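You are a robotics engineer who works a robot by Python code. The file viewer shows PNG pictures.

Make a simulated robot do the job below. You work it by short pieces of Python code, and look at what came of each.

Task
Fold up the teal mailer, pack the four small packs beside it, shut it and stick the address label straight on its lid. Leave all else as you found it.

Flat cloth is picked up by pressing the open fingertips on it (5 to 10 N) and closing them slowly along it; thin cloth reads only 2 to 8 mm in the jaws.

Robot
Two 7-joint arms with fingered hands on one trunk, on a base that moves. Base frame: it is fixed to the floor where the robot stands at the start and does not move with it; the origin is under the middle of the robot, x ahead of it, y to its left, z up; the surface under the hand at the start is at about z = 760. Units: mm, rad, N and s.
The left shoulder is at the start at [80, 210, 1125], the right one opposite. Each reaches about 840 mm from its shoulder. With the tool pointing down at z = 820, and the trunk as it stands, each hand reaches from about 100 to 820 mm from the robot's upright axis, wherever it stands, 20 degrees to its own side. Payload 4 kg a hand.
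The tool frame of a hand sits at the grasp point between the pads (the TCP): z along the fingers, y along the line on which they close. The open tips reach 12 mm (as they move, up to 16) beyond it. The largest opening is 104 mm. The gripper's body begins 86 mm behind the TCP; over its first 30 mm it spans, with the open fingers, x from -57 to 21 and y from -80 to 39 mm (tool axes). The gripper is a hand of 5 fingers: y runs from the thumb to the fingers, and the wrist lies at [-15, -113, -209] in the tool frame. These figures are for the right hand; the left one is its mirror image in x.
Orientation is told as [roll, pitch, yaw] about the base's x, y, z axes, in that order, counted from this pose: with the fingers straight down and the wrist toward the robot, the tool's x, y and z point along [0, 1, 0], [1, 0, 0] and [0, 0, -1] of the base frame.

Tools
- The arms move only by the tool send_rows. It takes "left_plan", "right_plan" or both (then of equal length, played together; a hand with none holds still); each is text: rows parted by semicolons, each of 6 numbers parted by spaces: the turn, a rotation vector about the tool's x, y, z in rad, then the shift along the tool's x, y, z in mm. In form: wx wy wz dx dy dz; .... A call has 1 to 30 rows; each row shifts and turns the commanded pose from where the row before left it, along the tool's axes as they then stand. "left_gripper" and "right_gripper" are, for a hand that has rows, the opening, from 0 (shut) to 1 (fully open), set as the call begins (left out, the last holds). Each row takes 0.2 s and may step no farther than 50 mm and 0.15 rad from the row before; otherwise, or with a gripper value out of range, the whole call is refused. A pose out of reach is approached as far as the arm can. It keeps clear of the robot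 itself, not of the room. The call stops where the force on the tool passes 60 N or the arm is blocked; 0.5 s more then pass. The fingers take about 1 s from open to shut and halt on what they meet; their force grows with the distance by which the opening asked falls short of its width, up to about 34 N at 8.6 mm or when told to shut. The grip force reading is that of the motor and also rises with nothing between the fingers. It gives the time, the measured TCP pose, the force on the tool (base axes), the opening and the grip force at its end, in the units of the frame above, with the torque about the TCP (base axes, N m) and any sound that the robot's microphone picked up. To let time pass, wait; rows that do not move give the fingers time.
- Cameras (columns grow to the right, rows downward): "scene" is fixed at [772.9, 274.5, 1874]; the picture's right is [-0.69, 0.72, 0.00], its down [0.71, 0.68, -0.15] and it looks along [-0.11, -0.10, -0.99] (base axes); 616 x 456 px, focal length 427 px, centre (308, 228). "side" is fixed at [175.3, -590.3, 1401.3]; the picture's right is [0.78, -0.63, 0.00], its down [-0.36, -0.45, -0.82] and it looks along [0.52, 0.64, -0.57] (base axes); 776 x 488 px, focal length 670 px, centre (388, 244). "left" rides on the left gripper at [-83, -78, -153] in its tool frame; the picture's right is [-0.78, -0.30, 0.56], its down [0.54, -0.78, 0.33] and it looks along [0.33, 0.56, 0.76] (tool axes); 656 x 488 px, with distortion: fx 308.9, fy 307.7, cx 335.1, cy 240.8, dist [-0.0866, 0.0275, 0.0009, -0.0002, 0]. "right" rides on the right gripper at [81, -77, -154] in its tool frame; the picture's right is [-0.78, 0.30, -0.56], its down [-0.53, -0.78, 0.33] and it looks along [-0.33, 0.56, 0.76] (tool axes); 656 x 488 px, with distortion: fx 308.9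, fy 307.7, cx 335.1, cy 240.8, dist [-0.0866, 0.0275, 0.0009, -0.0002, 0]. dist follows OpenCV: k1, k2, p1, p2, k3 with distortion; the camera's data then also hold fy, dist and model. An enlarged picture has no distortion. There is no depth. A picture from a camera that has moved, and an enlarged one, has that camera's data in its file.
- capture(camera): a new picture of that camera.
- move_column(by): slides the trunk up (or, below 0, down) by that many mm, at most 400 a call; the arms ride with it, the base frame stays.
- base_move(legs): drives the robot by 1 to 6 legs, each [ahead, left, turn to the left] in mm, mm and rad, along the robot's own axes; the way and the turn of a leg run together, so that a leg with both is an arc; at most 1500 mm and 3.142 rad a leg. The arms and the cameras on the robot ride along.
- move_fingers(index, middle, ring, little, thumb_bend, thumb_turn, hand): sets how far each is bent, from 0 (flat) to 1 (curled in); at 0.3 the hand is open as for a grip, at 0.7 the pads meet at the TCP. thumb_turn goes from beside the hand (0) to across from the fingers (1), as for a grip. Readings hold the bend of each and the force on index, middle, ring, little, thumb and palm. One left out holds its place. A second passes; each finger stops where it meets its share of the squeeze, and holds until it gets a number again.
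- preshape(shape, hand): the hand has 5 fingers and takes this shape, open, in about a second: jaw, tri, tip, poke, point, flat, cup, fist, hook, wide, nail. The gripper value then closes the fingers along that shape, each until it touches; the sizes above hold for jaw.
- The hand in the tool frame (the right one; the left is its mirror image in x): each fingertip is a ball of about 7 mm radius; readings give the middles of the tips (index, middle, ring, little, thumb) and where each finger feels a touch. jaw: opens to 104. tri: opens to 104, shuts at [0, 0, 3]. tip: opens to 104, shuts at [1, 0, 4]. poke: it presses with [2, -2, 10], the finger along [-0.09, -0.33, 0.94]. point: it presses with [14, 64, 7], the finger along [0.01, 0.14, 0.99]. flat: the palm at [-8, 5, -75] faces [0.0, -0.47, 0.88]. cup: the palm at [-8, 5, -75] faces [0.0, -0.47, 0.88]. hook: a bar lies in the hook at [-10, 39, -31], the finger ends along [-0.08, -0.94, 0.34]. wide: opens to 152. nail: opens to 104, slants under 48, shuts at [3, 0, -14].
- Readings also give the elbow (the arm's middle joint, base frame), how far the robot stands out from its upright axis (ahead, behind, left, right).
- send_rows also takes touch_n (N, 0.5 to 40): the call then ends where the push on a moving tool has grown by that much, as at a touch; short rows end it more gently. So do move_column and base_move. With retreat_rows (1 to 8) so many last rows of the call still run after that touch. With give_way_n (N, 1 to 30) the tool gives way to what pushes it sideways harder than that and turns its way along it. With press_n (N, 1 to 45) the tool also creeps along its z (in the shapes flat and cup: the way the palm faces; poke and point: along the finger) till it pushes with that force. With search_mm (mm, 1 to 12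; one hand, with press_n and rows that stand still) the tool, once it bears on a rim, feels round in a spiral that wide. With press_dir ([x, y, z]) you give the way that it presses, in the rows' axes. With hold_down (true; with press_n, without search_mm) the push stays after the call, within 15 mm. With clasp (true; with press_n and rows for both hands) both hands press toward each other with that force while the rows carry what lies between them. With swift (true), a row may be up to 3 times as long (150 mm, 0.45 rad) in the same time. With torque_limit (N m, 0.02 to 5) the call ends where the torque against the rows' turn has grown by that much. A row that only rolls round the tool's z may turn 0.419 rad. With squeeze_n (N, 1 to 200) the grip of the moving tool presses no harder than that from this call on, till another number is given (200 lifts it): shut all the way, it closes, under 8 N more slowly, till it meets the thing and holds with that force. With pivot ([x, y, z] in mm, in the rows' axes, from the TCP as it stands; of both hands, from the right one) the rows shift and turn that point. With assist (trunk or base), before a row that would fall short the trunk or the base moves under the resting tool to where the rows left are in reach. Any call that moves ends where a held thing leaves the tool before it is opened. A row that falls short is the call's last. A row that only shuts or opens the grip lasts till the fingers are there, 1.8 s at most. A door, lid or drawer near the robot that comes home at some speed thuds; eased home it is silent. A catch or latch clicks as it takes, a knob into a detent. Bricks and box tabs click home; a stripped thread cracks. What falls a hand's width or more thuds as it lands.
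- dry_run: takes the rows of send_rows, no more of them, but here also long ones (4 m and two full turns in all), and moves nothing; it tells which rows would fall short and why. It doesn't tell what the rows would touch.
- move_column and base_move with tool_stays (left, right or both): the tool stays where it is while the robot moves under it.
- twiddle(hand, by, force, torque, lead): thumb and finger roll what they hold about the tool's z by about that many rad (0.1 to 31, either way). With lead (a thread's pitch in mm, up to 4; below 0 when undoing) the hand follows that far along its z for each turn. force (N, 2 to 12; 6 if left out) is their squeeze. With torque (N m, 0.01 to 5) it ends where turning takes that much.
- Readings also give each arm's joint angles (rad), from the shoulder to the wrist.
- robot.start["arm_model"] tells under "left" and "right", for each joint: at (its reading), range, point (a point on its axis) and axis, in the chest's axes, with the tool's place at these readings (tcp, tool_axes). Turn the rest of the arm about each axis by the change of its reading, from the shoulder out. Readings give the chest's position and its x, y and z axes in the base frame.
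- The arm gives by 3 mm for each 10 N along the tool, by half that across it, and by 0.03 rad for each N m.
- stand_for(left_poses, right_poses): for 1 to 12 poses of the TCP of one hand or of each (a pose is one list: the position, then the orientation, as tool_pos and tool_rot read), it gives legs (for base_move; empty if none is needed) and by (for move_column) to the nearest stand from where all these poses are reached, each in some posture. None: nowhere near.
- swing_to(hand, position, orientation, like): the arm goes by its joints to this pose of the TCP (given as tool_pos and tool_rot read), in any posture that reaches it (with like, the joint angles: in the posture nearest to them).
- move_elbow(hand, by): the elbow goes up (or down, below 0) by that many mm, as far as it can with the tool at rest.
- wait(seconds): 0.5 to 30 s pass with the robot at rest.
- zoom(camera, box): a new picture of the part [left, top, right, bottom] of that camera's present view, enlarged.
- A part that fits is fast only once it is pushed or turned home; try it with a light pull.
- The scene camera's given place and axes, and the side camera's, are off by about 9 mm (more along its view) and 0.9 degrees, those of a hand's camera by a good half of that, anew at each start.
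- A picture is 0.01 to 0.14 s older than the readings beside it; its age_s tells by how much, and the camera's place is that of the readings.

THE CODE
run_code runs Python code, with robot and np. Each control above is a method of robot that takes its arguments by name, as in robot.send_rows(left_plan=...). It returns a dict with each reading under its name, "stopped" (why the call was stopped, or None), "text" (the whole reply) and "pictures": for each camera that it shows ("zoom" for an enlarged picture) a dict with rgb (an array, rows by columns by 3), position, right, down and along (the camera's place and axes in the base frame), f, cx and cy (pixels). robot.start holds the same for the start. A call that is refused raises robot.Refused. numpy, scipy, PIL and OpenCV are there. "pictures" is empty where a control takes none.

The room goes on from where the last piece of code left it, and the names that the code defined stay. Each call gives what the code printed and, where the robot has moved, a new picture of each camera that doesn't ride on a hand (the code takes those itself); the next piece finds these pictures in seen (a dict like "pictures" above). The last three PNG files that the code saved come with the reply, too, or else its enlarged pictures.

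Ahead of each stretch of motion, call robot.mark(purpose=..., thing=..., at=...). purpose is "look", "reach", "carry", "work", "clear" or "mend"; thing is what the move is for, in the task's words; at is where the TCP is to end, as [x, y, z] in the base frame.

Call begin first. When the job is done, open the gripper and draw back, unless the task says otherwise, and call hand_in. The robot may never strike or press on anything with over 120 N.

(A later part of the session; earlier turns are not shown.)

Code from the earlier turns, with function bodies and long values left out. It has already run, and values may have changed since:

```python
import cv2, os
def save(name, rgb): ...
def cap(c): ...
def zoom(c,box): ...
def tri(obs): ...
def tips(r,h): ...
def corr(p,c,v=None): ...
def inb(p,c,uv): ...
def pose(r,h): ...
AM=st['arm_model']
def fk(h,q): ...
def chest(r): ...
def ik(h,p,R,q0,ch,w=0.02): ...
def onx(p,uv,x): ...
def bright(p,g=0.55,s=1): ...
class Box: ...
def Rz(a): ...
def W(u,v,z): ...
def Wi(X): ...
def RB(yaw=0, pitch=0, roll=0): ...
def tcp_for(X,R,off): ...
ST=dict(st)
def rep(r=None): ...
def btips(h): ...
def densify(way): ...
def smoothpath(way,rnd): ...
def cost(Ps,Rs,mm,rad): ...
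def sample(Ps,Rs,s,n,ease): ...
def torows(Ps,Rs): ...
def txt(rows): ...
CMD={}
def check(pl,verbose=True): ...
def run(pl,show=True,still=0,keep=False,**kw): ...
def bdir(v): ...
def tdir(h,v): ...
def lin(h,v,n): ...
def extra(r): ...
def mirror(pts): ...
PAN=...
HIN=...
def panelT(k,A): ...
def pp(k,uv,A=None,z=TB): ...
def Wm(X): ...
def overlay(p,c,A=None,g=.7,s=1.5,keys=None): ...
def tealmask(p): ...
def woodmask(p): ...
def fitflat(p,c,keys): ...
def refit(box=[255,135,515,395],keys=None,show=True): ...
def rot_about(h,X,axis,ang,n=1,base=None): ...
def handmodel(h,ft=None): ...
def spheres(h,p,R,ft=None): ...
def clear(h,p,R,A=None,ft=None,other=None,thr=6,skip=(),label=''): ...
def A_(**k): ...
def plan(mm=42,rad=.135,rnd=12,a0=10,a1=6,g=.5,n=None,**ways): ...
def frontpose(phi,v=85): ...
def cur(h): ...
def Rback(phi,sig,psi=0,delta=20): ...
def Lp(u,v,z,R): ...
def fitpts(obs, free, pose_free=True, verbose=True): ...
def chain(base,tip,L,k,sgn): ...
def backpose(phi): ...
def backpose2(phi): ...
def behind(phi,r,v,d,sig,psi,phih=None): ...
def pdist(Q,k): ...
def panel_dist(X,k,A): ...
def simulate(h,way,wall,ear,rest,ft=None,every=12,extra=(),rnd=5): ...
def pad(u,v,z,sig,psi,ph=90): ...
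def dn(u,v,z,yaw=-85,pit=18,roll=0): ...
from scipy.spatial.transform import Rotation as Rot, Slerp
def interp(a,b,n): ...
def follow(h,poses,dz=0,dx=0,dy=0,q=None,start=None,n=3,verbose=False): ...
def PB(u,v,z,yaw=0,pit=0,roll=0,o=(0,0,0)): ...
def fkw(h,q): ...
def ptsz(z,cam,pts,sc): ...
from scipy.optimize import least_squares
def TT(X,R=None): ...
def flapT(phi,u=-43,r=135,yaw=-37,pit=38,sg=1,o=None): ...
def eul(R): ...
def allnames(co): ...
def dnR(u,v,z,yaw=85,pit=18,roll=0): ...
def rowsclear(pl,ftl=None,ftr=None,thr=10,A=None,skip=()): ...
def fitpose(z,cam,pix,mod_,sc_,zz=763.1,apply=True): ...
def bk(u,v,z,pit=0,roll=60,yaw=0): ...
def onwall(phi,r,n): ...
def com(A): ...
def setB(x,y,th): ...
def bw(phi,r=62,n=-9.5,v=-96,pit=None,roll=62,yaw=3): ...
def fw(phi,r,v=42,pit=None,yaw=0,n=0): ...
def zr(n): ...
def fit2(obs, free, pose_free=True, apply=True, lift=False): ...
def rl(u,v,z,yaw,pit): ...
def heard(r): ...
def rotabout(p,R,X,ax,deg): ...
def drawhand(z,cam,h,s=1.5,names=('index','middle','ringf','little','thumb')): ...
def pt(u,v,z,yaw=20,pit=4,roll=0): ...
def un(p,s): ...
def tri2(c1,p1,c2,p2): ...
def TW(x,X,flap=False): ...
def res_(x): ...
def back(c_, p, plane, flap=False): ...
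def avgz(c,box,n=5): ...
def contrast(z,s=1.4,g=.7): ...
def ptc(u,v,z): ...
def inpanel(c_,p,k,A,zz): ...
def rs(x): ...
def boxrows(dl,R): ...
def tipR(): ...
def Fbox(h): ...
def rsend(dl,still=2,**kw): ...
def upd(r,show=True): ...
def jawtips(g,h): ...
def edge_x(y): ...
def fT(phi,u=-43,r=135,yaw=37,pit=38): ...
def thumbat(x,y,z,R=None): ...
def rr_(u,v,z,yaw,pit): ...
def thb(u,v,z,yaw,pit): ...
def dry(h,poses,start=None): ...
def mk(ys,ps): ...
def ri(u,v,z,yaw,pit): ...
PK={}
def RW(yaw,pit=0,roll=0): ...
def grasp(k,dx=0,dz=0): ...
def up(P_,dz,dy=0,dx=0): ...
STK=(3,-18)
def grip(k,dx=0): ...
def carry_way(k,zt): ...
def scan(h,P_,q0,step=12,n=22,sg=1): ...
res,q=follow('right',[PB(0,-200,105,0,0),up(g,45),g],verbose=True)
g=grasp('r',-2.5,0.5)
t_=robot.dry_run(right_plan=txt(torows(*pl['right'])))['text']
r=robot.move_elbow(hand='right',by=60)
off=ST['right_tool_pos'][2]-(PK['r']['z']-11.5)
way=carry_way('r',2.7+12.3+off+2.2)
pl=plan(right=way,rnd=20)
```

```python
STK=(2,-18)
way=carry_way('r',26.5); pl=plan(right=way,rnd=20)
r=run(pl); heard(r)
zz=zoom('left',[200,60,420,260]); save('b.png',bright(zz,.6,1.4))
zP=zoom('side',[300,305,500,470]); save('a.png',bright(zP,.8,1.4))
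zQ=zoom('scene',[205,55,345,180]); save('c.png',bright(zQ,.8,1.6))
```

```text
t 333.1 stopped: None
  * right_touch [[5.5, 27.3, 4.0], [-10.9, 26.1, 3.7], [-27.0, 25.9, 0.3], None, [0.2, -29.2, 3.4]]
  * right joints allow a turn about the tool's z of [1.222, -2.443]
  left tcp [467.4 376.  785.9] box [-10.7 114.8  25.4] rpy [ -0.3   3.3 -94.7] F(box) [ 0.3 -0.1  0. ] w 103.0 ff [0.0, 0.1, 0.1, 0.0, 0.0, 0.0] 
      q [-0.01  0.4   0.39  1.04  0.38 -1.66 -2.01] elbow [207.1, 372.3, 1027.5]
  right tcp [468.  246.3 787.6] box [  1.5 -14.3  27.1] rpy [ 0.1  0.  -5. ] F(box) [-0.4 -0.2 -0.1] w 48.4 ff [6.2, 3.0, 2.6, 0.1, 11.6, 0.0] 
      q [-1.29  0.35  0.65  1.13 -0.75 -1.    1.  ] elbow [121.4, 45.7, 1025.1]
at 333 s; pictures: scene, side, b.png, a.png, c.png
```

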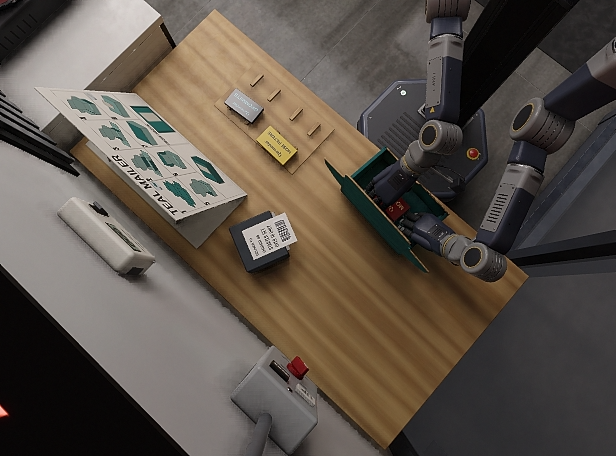

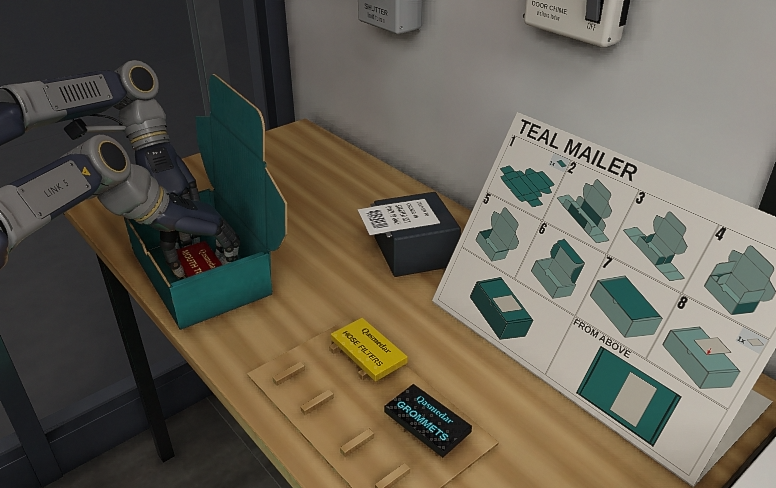

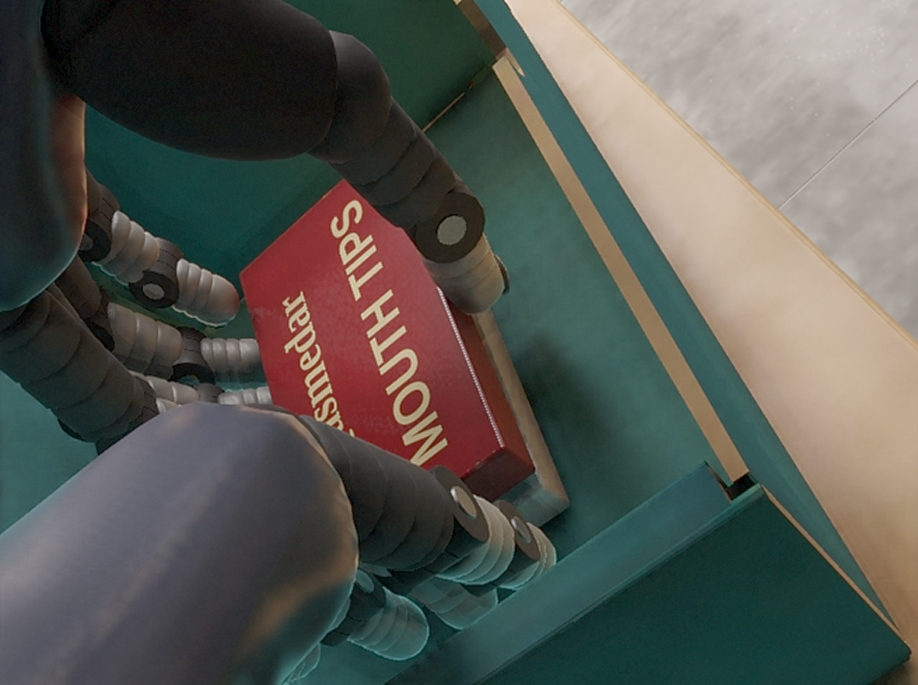

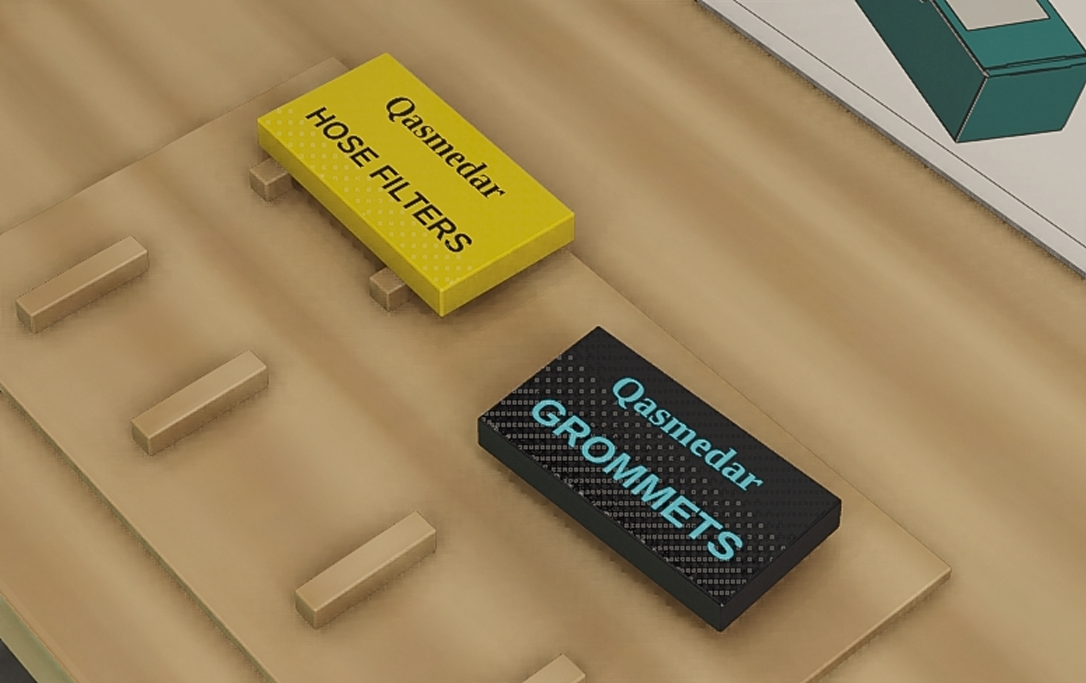

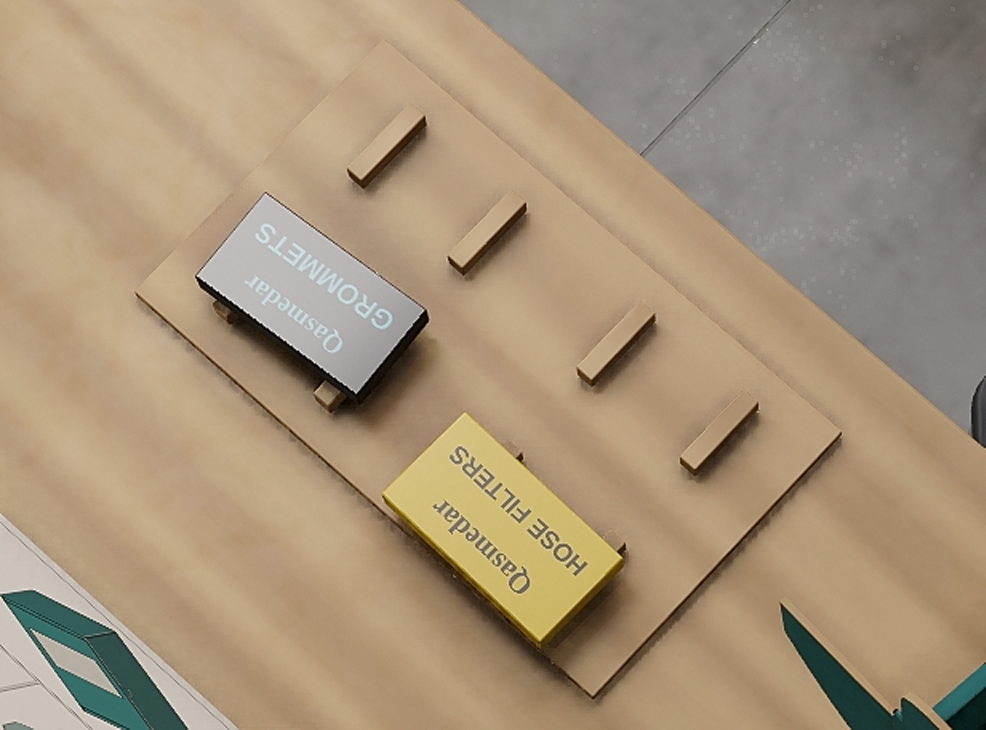

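```python
cP=corr(zP,'side'); cQ=corr(zQ,'scene')
C={n:tri([(cP,np.array(un(a,1.4))),(cQ,np.array(un(b,1.6)))])[0] for n,(a,b) in dict(FL=((598,326),(355,393)),FR=((841,500),(196,277)),NR=((723,604),(266,193)),NL=((479,419),(427,311))).items()}
c=np.mean(list(C.values()),0); lv=(C['FL']+C['NL']-C['FR']-C['NR'])/2; PK['k'].update(c=c,ang=np.degrees(np.arctan2(-lv[0],lv[1])),z=c[2]); print(c.round(1),PK['k']['ang'])
NM={'w':'white','r':'red','y':'yellow','k':'black'}
def release_and_fetch(prev,k,op,dz=1.5):
    p,R=pose(ST,'right'); pd=(p-[0,0,dz],R)
    robot.mark(purpose='clear',thing=NM[prev]+' pack',at=[float(x) for x in PB(0,STK[1]-20,108,0,0)[0]])
    r=robot.send_rows(right_plan='0 0 0 0 0 %.1f'%dz,right_gripper=op); upd(r,False); heard(r); CMD['right']=pd
    g=grasp(k,0,0.3)
    way=[PB(STK[0],STK[1]+2,70,0,0),PB(0,STK[1]-25,108,0,0),PB(-3,-170,106,0,0)]
    if g[0][1]<-120: way.append((np.array([515,-100,838.]),g[1]))
    way+=[up(g,38,10,-6),up(g,20),g]
    pl=plan(right=way,rnd=18); t_=robot.dry_run(right_plan=txt(torows(*pl['right'])))['text']; print(t_[:40],[p.round().tolist() for p in pl['right'][0]])
    if not t_.startswith('every row'): return None
    robot.mark(purpose='reach',thing=NM[k]+' pack',at=[float(x) for x in g[0]])
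    r=run(pl); heard(r); print('target',g[0].round(1)); return r
r=release_and_fetch('r','y',0.66)
pr_=cap('right'); save('a.png',bright(pr_,.7,1.4))
zz=zoom('left',[200,60,420,260]); save('b.png',bright(zz,.6,1.2))
```

```text
[ 543.5 -202.8  786.5] 6.694214592287307
every row is in reach
right fingertips a [[468.0, 246.0, 786.0], [468.0, 246.0, 800.0], [468.0, 241.0, 829.0], [464.0, 218.0, 861.0], [460.0, 180.0, 868.0], [455.0, 140.0, 867.0], [453.0, 101.0, 866.0], [469.0, 66.0, 858.0], [492.0, 35.0, 849.0], [515.0, 5.0, 839.0], [538.0, -26.0, 829.0], [554.0, -48.0, 817.0], [560.0, -57.0, 802.0], [561.0, -59.0, 791.0], [562.0, -60.0, 784.0]]
t 337.1 stopped: None
  * right joints allow a turn about the tool's z of [2.094, -1.745]
  left tcp [467.3 375.6 785.9] box [-10.8 114.4  25.4] rpy [ -0.3   3.3 -94.7] F(box) [-0.3  0.7 -0.7] w 103.0 ff [0.1, 0.0, 0.0, 0.0, 0.0, 0.0] 
      q [-0.    0.4   0.39  1.04  0.38 -1.66 -2.01] elbow [207.1, 372.3, 1027.5]
  right tcp [561.1 -59.8 784.7] box [ 121.8 -310.8   24.3] rpy [ 0.1 -0.3 -0.2] F(box) [ 0.6 -0.3  0.2] w 70.0 ff [0.0, 0.0, 0.0, 0.0, 0.0, 0.0] 
      q [-0.67  0.31  1.07  1.24  0.   -0.79 -0.46] elbow [162.7, 26.3, 1025.2]
target [562.  -60.1 783.9]
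at 337 s; pictures: scene, side, a.png, b.png
```

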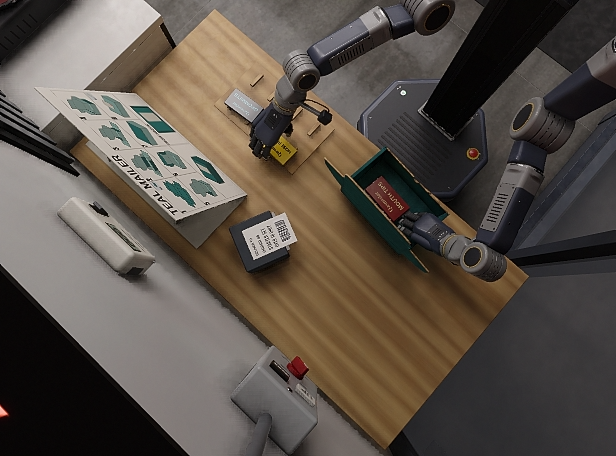

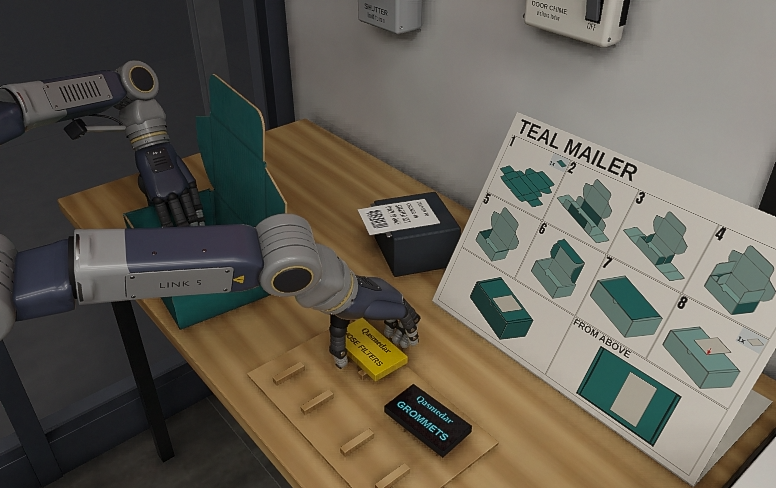

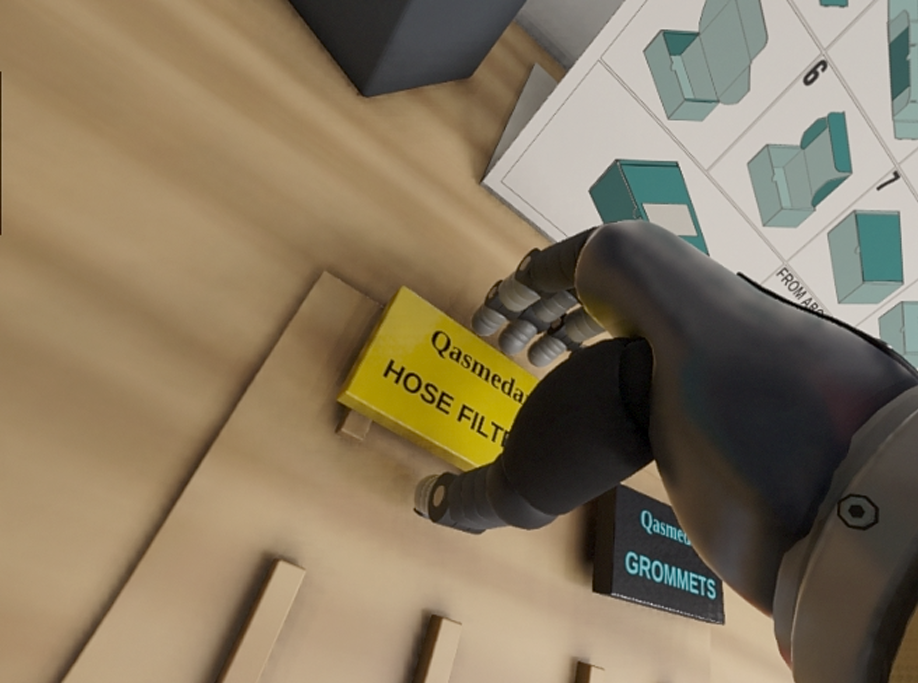

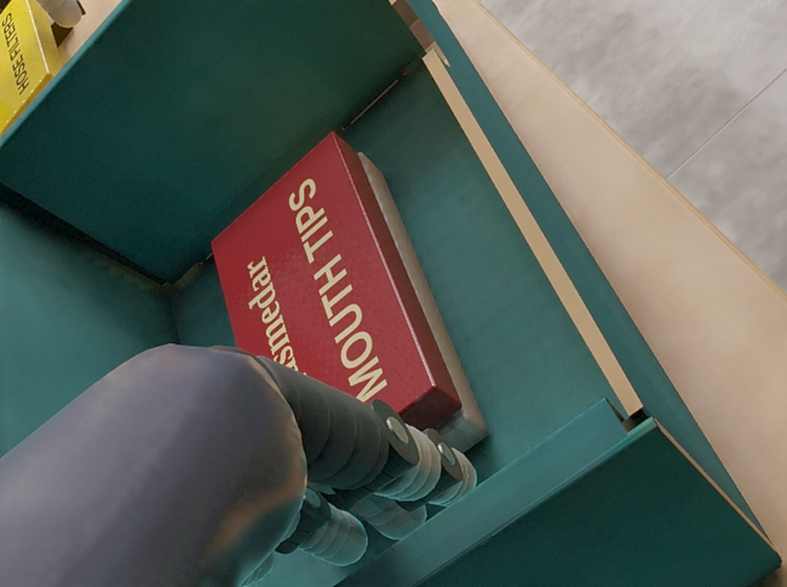

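```python
r=grip('y')
off=ST['right_tool_pos'][2]-(PK['y']['z']-11.8); print('off',off)
way=carry_way('y',2.7+12.3+11.5+off+2.0); pl=plan(right=way,rnd=20); rowsclear(pl,thr=12,skip=('base',))
t_=robot.dry_run(right_plan=txt(torows(*pl['right'])))['text']; print(t_[:40])
if t_.startswith('every row') and 40<ST['right_gripper_width']<56:
    robot.mark(purpose='carry',thing='yellow pack (into the teal mailer)',at=[float(x) for x in way[-1][0]])
    r=run(pl); heard(r)
    zz=zoom('left',[200,60,420,260]); save('b.png',bright(zz,.6,1.4))
```

```text
grip None w 48.3 [3.8, 2.7, 1.1, 0.0, 7.6, 0.0] F [-0.6, 0.5, -0.8] tcp [563.7, -60.6, 782.1]
off 7.652921536344934
0 r [ 124. -311.   22.] hands 284 (cam-middle) {'index_tip/table': 11, 'middle_tip/table': 11, 'thumb_tip/table': 11}
1 r [ 119. -306.   34.] hands 283 (cam-middle) {}
2 r [ 102. -290.   50.] hands 273 (cam-middle) {}
3 r [  76. -264.   66.] hands 257 (cam-middle) {}
4 r [  50. -239.   81.] hands 244 (cam-palm) {}
5 r [  24. -213.   96.] hands 231 (cam-palm) {}
6 r [   4. -183.  108.] hands 216 (cam-palm) {}
7 r [   1. -144.  111.] hands 182 (index_tip-middle) {}
8 r [   1. -104.  112.] hands 145 (index_tip-ringf) {}
9 r [  2. -65. 113.] hands 107 (index_tip-ringf) {}
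10 r [  2. -30. 100.] hands 70 (index_tip-ringf) {}
11 r [  2. -19.  73.] hands 54 (index-ringf) {}
12 r [  2. -17.  55.] hands 50 (index-ringf) {}
13 r [  2. -16.  43.] hands 48 (index-ringf) {}
14 r [  2. -16.  36.] hands 47 (index-ringf) {}
every row is in reach
right fingertips a
t 341.6 stopped: None
  * right_touch [[6.4, 25.0, 3.8], [-10.1, 24.5, 7.3], [-27.3, 24.1, 0.1], None, [0.1, -28.7, 3.0]]
  * right joints allow a turn about the tool's z of [1.396, -2.618]
  left tcp [467.3 376.1 785.9] box [-10.8 114.9  25.4] rpy [ -0.3   3.3 -94.7] F(box) [ 0.2  0.2 -0.5] w 103.0 ff [0.1, 0.1, 0.1, 0.1, 0.1, 0.1] 
      q [-0.    0.4   0.39  1.04  0.38 -1.66 -2.01] elbow [207.1, 372.3, 1027.5]
  right tcp [467.2 245.5 800.8] box [  0.8 -15.2  40.3] rpy [ 0.2  0.1 -5.1] F(box) [-0.4  0.1  2.7] w 46.4 ff [6.1, 8.2, 1.4, 0.0, 12.4, 0.0] 
      q [-1.32  0.34  0.67  1.18 -0.74 -1.03  0.97] elbow [117.7, 49.3, 1024.7]
at 342 s; pictures: scene, side, b.png
```

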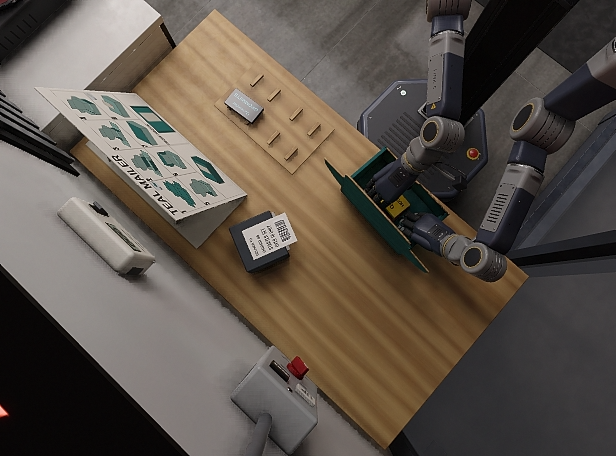

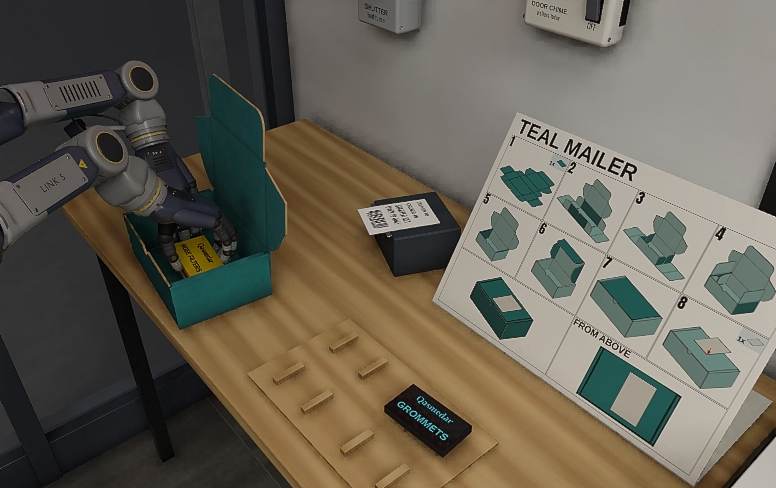

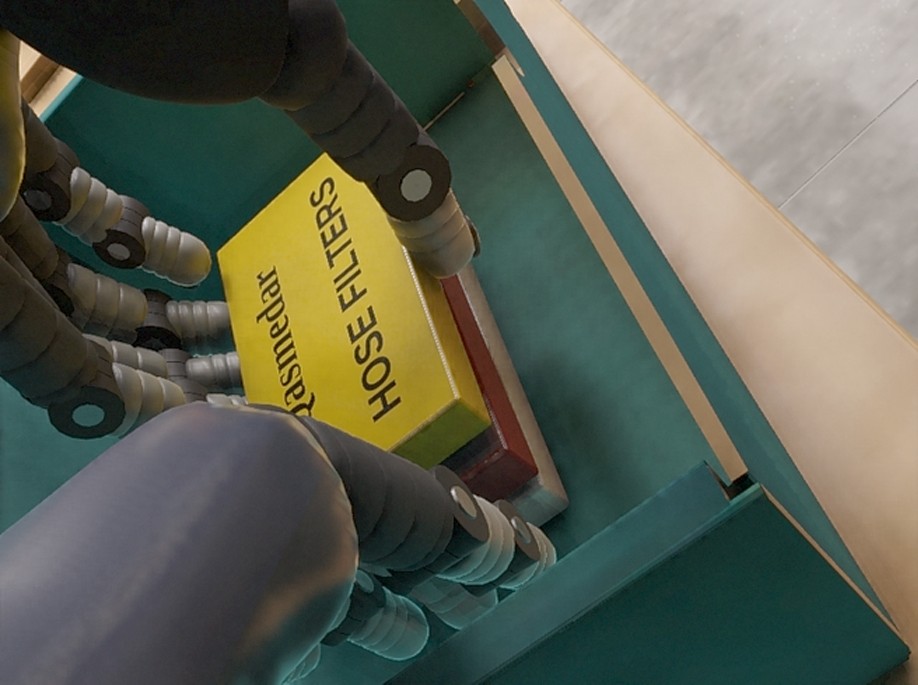

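```python
def release_and_fetch(prev,k,op):
    robot.mark(purpose='clear',thing=NM[prev]+' pack',at=[float(x) for x in PB(0,STK[1]-20,108,0,0)[0]])
    r=robot.send_rows(right_plan=zr(1),right_gripper=op); upd(r,False); heard(r); CMD.clear(); print(Wi(ST['right_tool_pos']).round(1),ST['right_ft_force'])
    g=grasp(k,0,0.6)
    way=[PB(STK[0],STK[1]+2,75,0,0),PB(0,STK[1]-25,108,0,0),PB(-3,-170,106,0,0)]
    if g[0][1]<-120: way.append((np.array([505,-70,838.]),g[1]))
    way+=[up(g,38,12,-4),up(g,20),g]
    pl=plan(right=way,rnd=18); t_=robot.dry_run(right_plan=txt(torows(*pl['right'])))['text']; print(t_[:40])
    if not t_.startswith('every row'): return None
    robot.mark(purpose='reach',thing=NM[k]+' pack',at=[float(x) for x in g[0]])
    r=run(pl); heard(r); print('target',g[0].round(1)); return r
r=release_and_fetch('y','k',0.62)
pr_=cap('right'); save('a.png',bright(pr_,.7,1.4))
zz=zoom('left',[200,60,420,260]); save('b.png',bright(zz,.6,1.2))
```

```text
[ -0.  -17.   37.4] [0.1, 0.6, 0.2]
every row is in reach
right fingertips a
t 347.0 stopped: None
  * right joints allow a turn about the tool's z of [2.443, -1.222]
  left tcp [467.4 375.4 784.5] box [-10.7 114.2  24. ] rpy [ -0.3   3.3 -94.7] F(box) [ 0.3 -0.8  1. ] w 103.0 ff [0.0, 0.1, 0.0, 0.0, 0.1, 0.1] 
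      q [-0.01  0.4   0.39  1.04  0.38 -1.66 -2.  ] elbow [208.7, 373.2, 1029.1]
  right tcp [ 542.6 -200.2  783.9] box [ 116.  -452.3   23.4] rpy [ 0.1 -0.1  6.5] F(box) [-0.   0.4  0.6] w 65.4 ff [0.1, 0.1, 0.0, 0.1, 0.0, 0.0] 
      q [-0.16  0.5   1.18  1.1   0.15 -1.03 -1.22] elbow [239.3, 2.1, 1045.6]
target [ 543.2 -200.8  784.5]
at 347 s; pictures: scene, side, a.png, b.png
```

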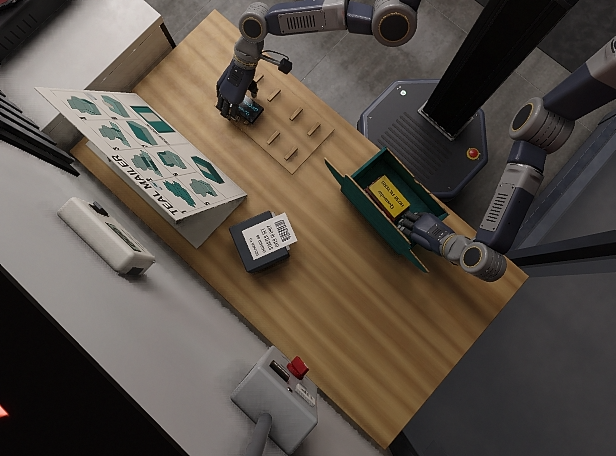

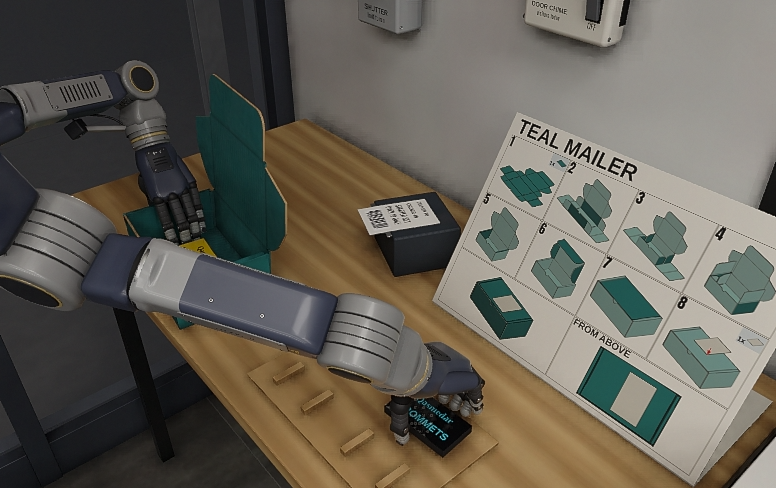

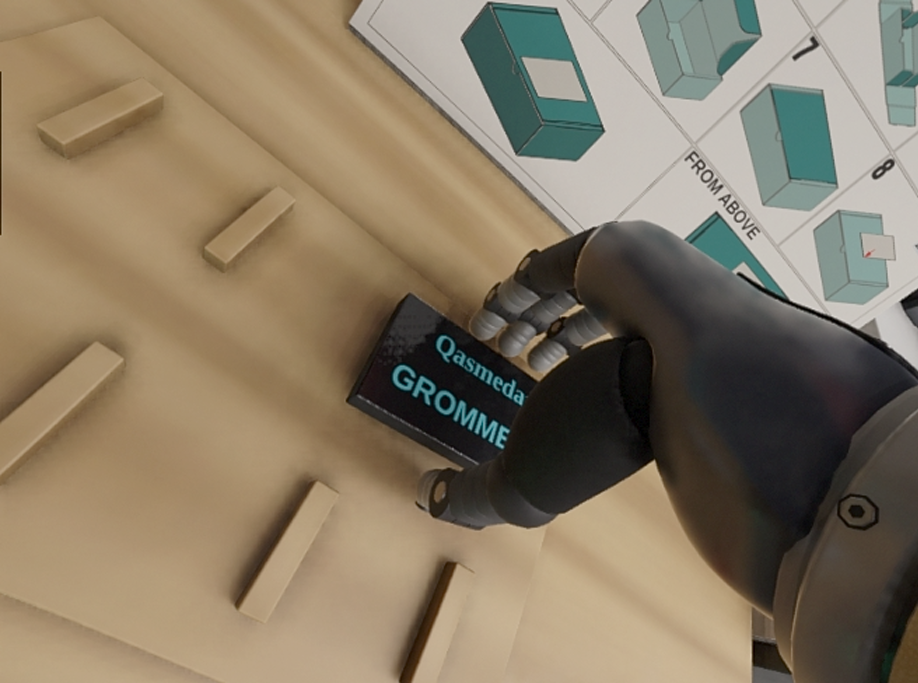

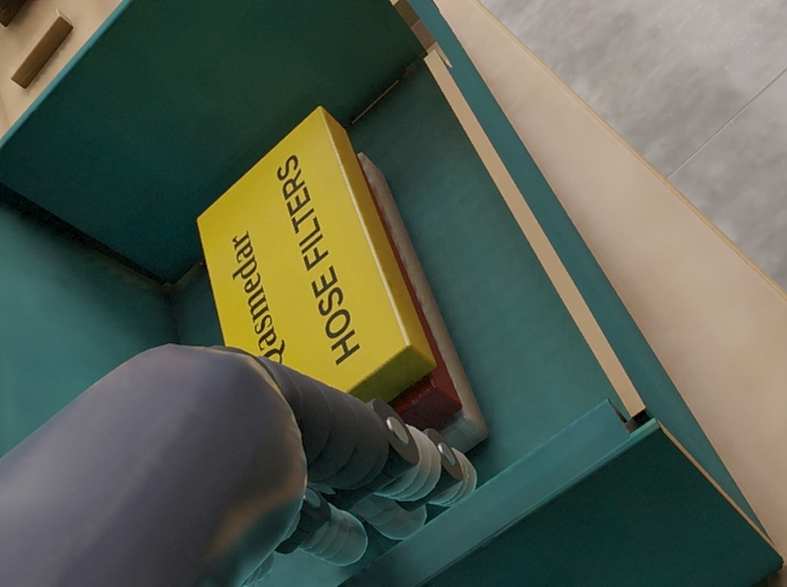

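```python
a=cap('scene'); b=cap('side'); c=cap('right')
save('a.png',cv2.resize(a['rgb'],None,fx=1.6,fy=1.6,interpolation=cv2.INTER_CUBIC)); save('b.png',cv2.resize(b['rgb'],None,fx=1.4,fy=1.4,interpolation=cv2.INTER_CUBIC)); save('c.png',bright(c,.7,1.4))
print(PAN); print(HIN)
```

```text
{'base': [(-71.5, -112.5), (71.5, -112.5), (71.5, 112.5), (-71.5, 112.5)], 'front': [(-71.5, -110), (-146.3, -110), (-146.3, -11), (-138, -7), (-135, 0), (-138, 7), (-146.3, 11), (-146.3, 110), (-71.5, 110)], 'back': [(71.5, -110), (146, -110), (146, 110), (71.5, 110)], 'lid': [(146, -102.5), (286, -102.5), (286, 102.5), (146, 102.5)], 'tuck': [(286, -97), (338, -97), (351, -92), (356, -79), (356, 79), (351, 92), (338, 97), (286, 97)], 'efL': [(-74.5, 110), (-74.5, 172.5), (-78.5, 176.4), (-129.6, 176.2), (-142.5, 151.2), (-145.5, 110)], 'ebL': [(74.5, 110), (74.5, 172.5), (78.5, 176.4), (129.6, 176.2), (142.5, 151.2), (145.5, 110)], 'dL': [(148, 102.5), (156, 123), (167, 139), (186, 155), (208.5, 168), (256, 168), (280, 102.5)], 'oL': [(-73, 112.5), (-73, 188), (73, 188), (73, 112.5)], 'sL': [(-68.5, 188), (-68.5, 194.5), (68.5, 194.5), (68.5, 188)], 'iL': [(-68.5, 194.5), (-65.4, 268), (-51, 268), (-50, 271), (-26, 271), (-25, 268), (25, 268), (26, 271), (50, 271), (51, 268), (65.4, 268), (68.5, 194.5)], 'efR': [(-74.5, -110), (-74.5, -172.5), (-78.5, -176.4), (-129.6, -176.2), (-142.5, -151.2), (-145.5, -110)], 'ebR': [(74.5, -110), (74.5, -172.5), (78.5, -176.4), (129.6, -176.2), (142.5, -151.2), (145.5, -110)], 'dR': [(148, -102.5), (156, -123), (167, -139), (186, -155), (208.5, -168), (256, -168), (280, -102.5)], 'oR': [(-73, -112.5), (-73, -188), (73, -188), (73, -112.5)], 'sR': [(-68.5, -188), (-68.5, -194.5), (68.5, -194.5), (68.5, -188)], 'iR': [(-68.5, -194.5), (-65.4, -268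), (-51, -268), (-50, -271), (-26, -271), (-25, -268), (25, -268), (26, -271), (50, -271), (51, -268), (65.4, -268), (68.5, -194.5)]}
{'front': ('base', (-71.5, 0), (0, 1, 0)), 'back': ('base', (71.5, 0), (0, -1, 0)), 'lid': ('back', (146, 0), (0, -1, 0)), 'tuck': ('lid', (286, 0), (0, -1, 0)), 'efL': ('front', (0, 110), (1, 0, 0)), 'ebL': ('back', (0, 110), (1, 0, 0)), 'dL': ('lid', (0, 102.5), (1, 0, 0)), 'oL': ('base', (0, 112.5), (1, 0, 0)), 'sL': ('oL', (0, 188), (1, 0, 0)), 'iL': ('sL', (0, 194.5), (1, 0, 0)), 'efR': ('front', (0, -110), (-1, 0, 0)), 'ebR': ('back', (0, -110), (-1, 0, 0)), 'dR': ('lid', (0, -102.5), (-1, 0, 0)), 'oR': ('base', (0, -112.5), (-1, 0, 0)), 'sR': ('oR', (0, -188), (-1, 0, 0)), 'iR': ('sR', (0, -194.5), (-1, 0, 0))}
at 347 s; pictures: a.png, b.png, c.png
```

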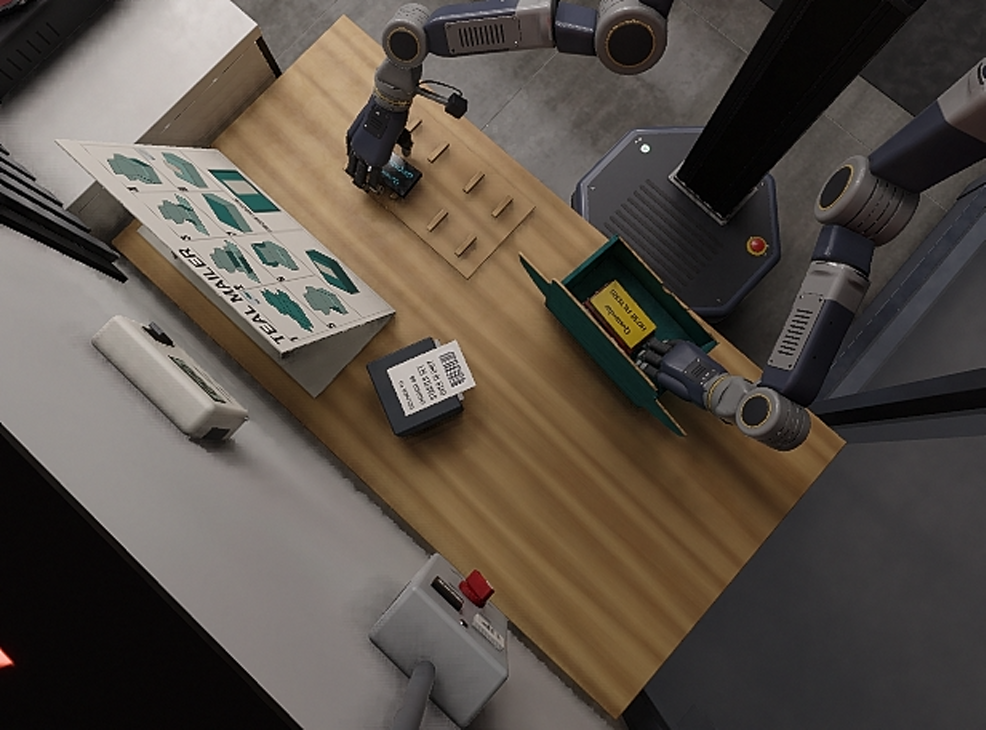

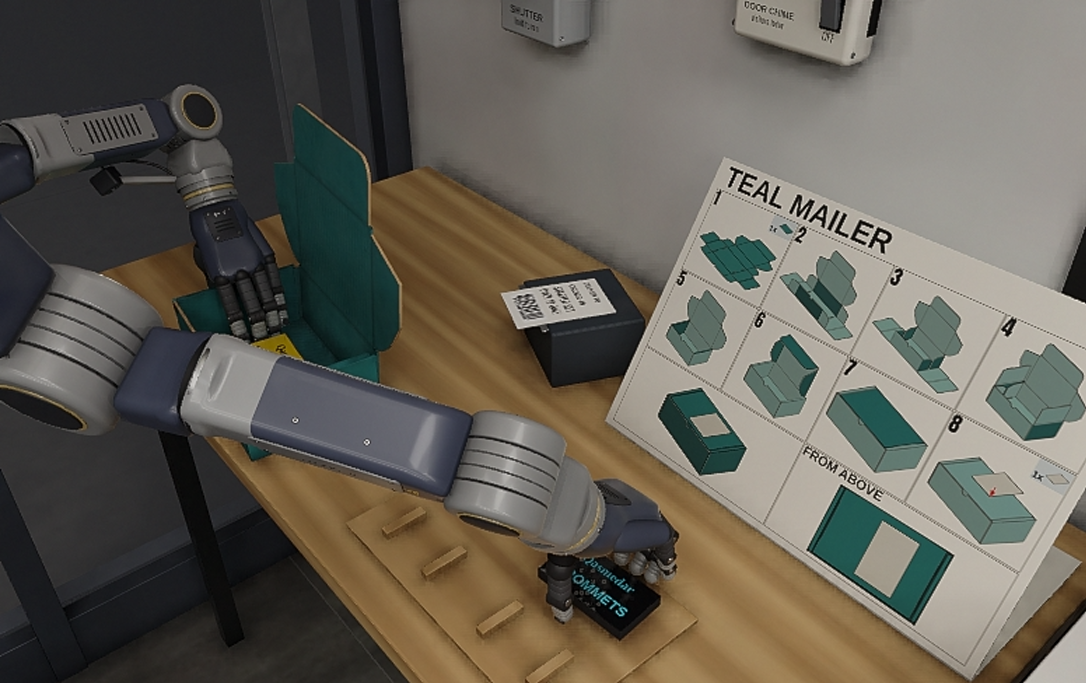

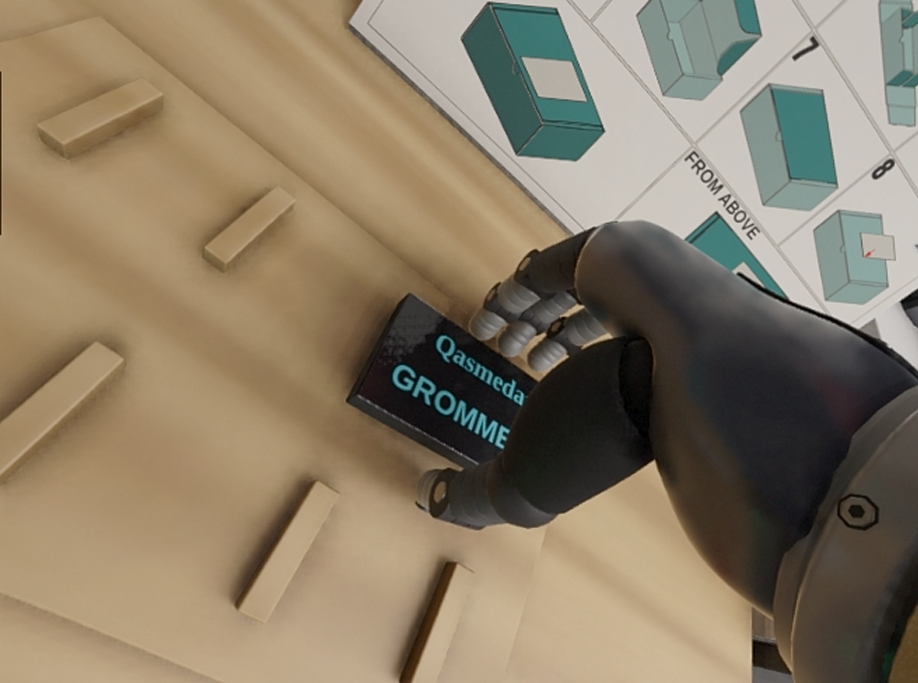

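```python
r=grip('k')
off=ST['right_tool_pos'][2]-(PK['k']['z']-11.8); print('off',off, np.array(ST['right_fingertips']).round(1))
zt=2.7+12.3+11.5+11.8+off+2.5; print('zt',zt)
way=carry_way('k',zt); pl=plan(right=way,rnd=20); check(pl)
save('c.png',bright(cap('right'),.7,1.4))
```

```text
grip None w 45.5 [6.0, 2.5, 1.7, 0.0, 10.1, 0.0] F [0.5, -0.6, 0.7] tcp [543.6, -201.3, 785.0]
off 10.349506099548648 [[  5.9  28.8   3.5]
 [-11.1  28.6   4.1]
 [-27.7  28.6   0. ]
 [-42.6  26.4 -12.2]
 [  1.2 -31.9   2.9]]
zt 51.149506099548645
right 16 rows; max err 0.0 0.0 elbow ymax 39.0 wrist ymax 240.0 elbow zmin 1012.0 q end [-1.19  0.33  0.48  1.2  -0.68 -1.09  0.99]
every row is in reach
right fingertips at the last pose, as now bent (base frame): [[499.0, 249.0, 807.0], [498.0, 232.0, 807.0], [496.0, 215.0, 810.0], [493.0, 201.0, 823.0], [438.0, 249.0, 808.0]]
at 348 s; pictures: scene, side, c.png
```

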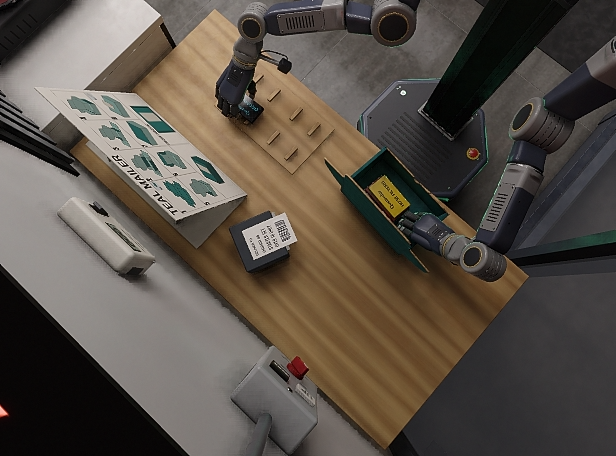

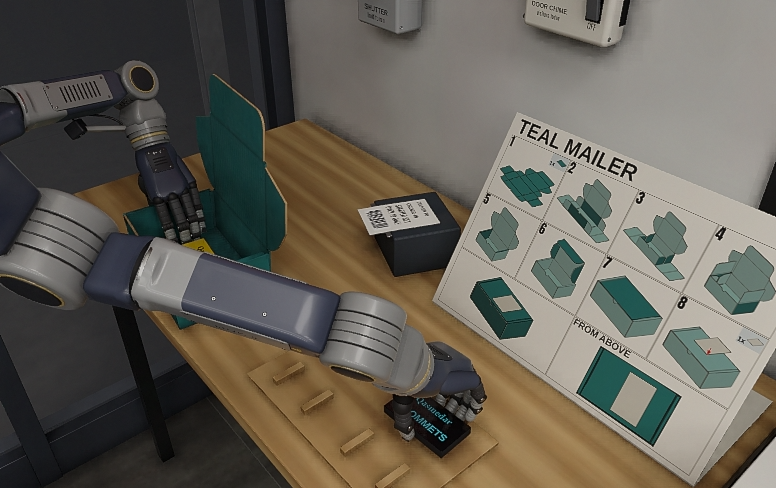

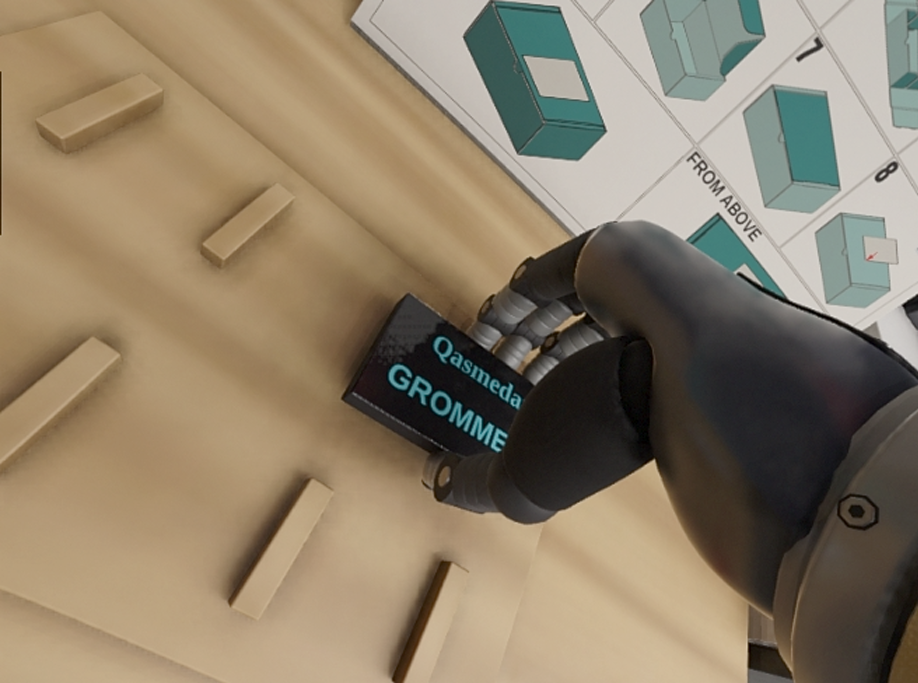

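```python
rowsclear(pl,ftr=np.array(ST['right_fingertips']),thr=8)
```

```text
0 r [ 117. -453.   25.] hands 427 (cam-middle) {}
1 r [ 114. -445.   36.] hands 423 (cam-middle) {}
2 r [ 105. -419.   50.] hands 402 (cam-middle) {}
3 r [  93. -382.   60.] hands 371 (cam-middle) {}
4 r [  80. -345.   70.] hands 341 (cam-middle) {}
5 r [  65. -309.   80.] hands 313 (cam-middle) {}
6 r [  46. -274.   89.] hands 286 (cam-middle) {}
7 r [  27. -239.   97.] hands 258 (cam-palm) {}
8 r [   9. -204.  106.] hands 232 (cam-palm) {}
9 r [   1. -165.  110.] hands 203 (index_tip-middle) {}
10 r [   1. -125.  112.] hands 164 (index_tip-middle) {}
11 r [  1. -84. 113.] hands 126 (index_tip-ringf) {}
12 r [  2. -44. 111.] hands 87 (index_tip-ringf) {}
13 r [  2. -22.  89.] hands 60 (index_tip-ringf) {}
14 r [  2. -18.  71.] hands 52 (index-ringf) {}
15 r [  2. -16.  59.] hands 49 (index-ringf) {}
16 r [  2. -16.  51.] hands 48 (index-ringf) {}
at 348 s; pictures: none, as the robot has not moved
```

```python
robot.mark(purpose='carry',thing='black pack',at=[float(x) for x in way[-1][0]])
r=run(pl); heard(r); print(Wi(ST['right_tool_pos']).round(1),ST['right_ft_force'],ST['right_gripper_width'])
save('c.png',bright(cap('right'),.6,1.4)); save('d.png',bright(cap('left'),.6,1.4))
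```

```text
t 352.1 stopped: None
  * right_touch [[6.7, 24.0, 3.9], [-10.7, 22.8, 4.3], [-27.3, 23.0, 0.1], None, [1.3, -29.2, 3.6]]
  * right joints allow a turn about the tool's z of [1.396, -2.618]
  left tcp [468.5 376.8 784.2] box [ -9.7 115.7  23.8] rpy [ -0.3   3.3 -94.7] F(box) [0.4 0.  0.3] w 103.0 ff [0.1, 0.0, 0.0, 0.0, 0.0, 0.0] 
      q [-0.01  0.4   0.39  1.04  0.38 -1.66 -2.01] elbow [206.5, 371.4, 1028.4]
  right tcp [470.2 247.  810.3] box [  3.7 -13.4  49.8] rpy [ 0.   0.  -5.2] F(box) [-0.4  0.4  2.5] w 42.9 ff [6.5, 3.2, 1.3, 0.1, 12.1, 0.0] 
      q [-1.35  0.37  0.73  1.2  -0.75 -1.04  0.93] elbow [117.2, 57.0, 1025.7]
[  3.7 -13.4  49.8] [-0.4, 0.4, 2.5] 42.9
at 352 s; pictures: scene, side, c.png, d.png
```

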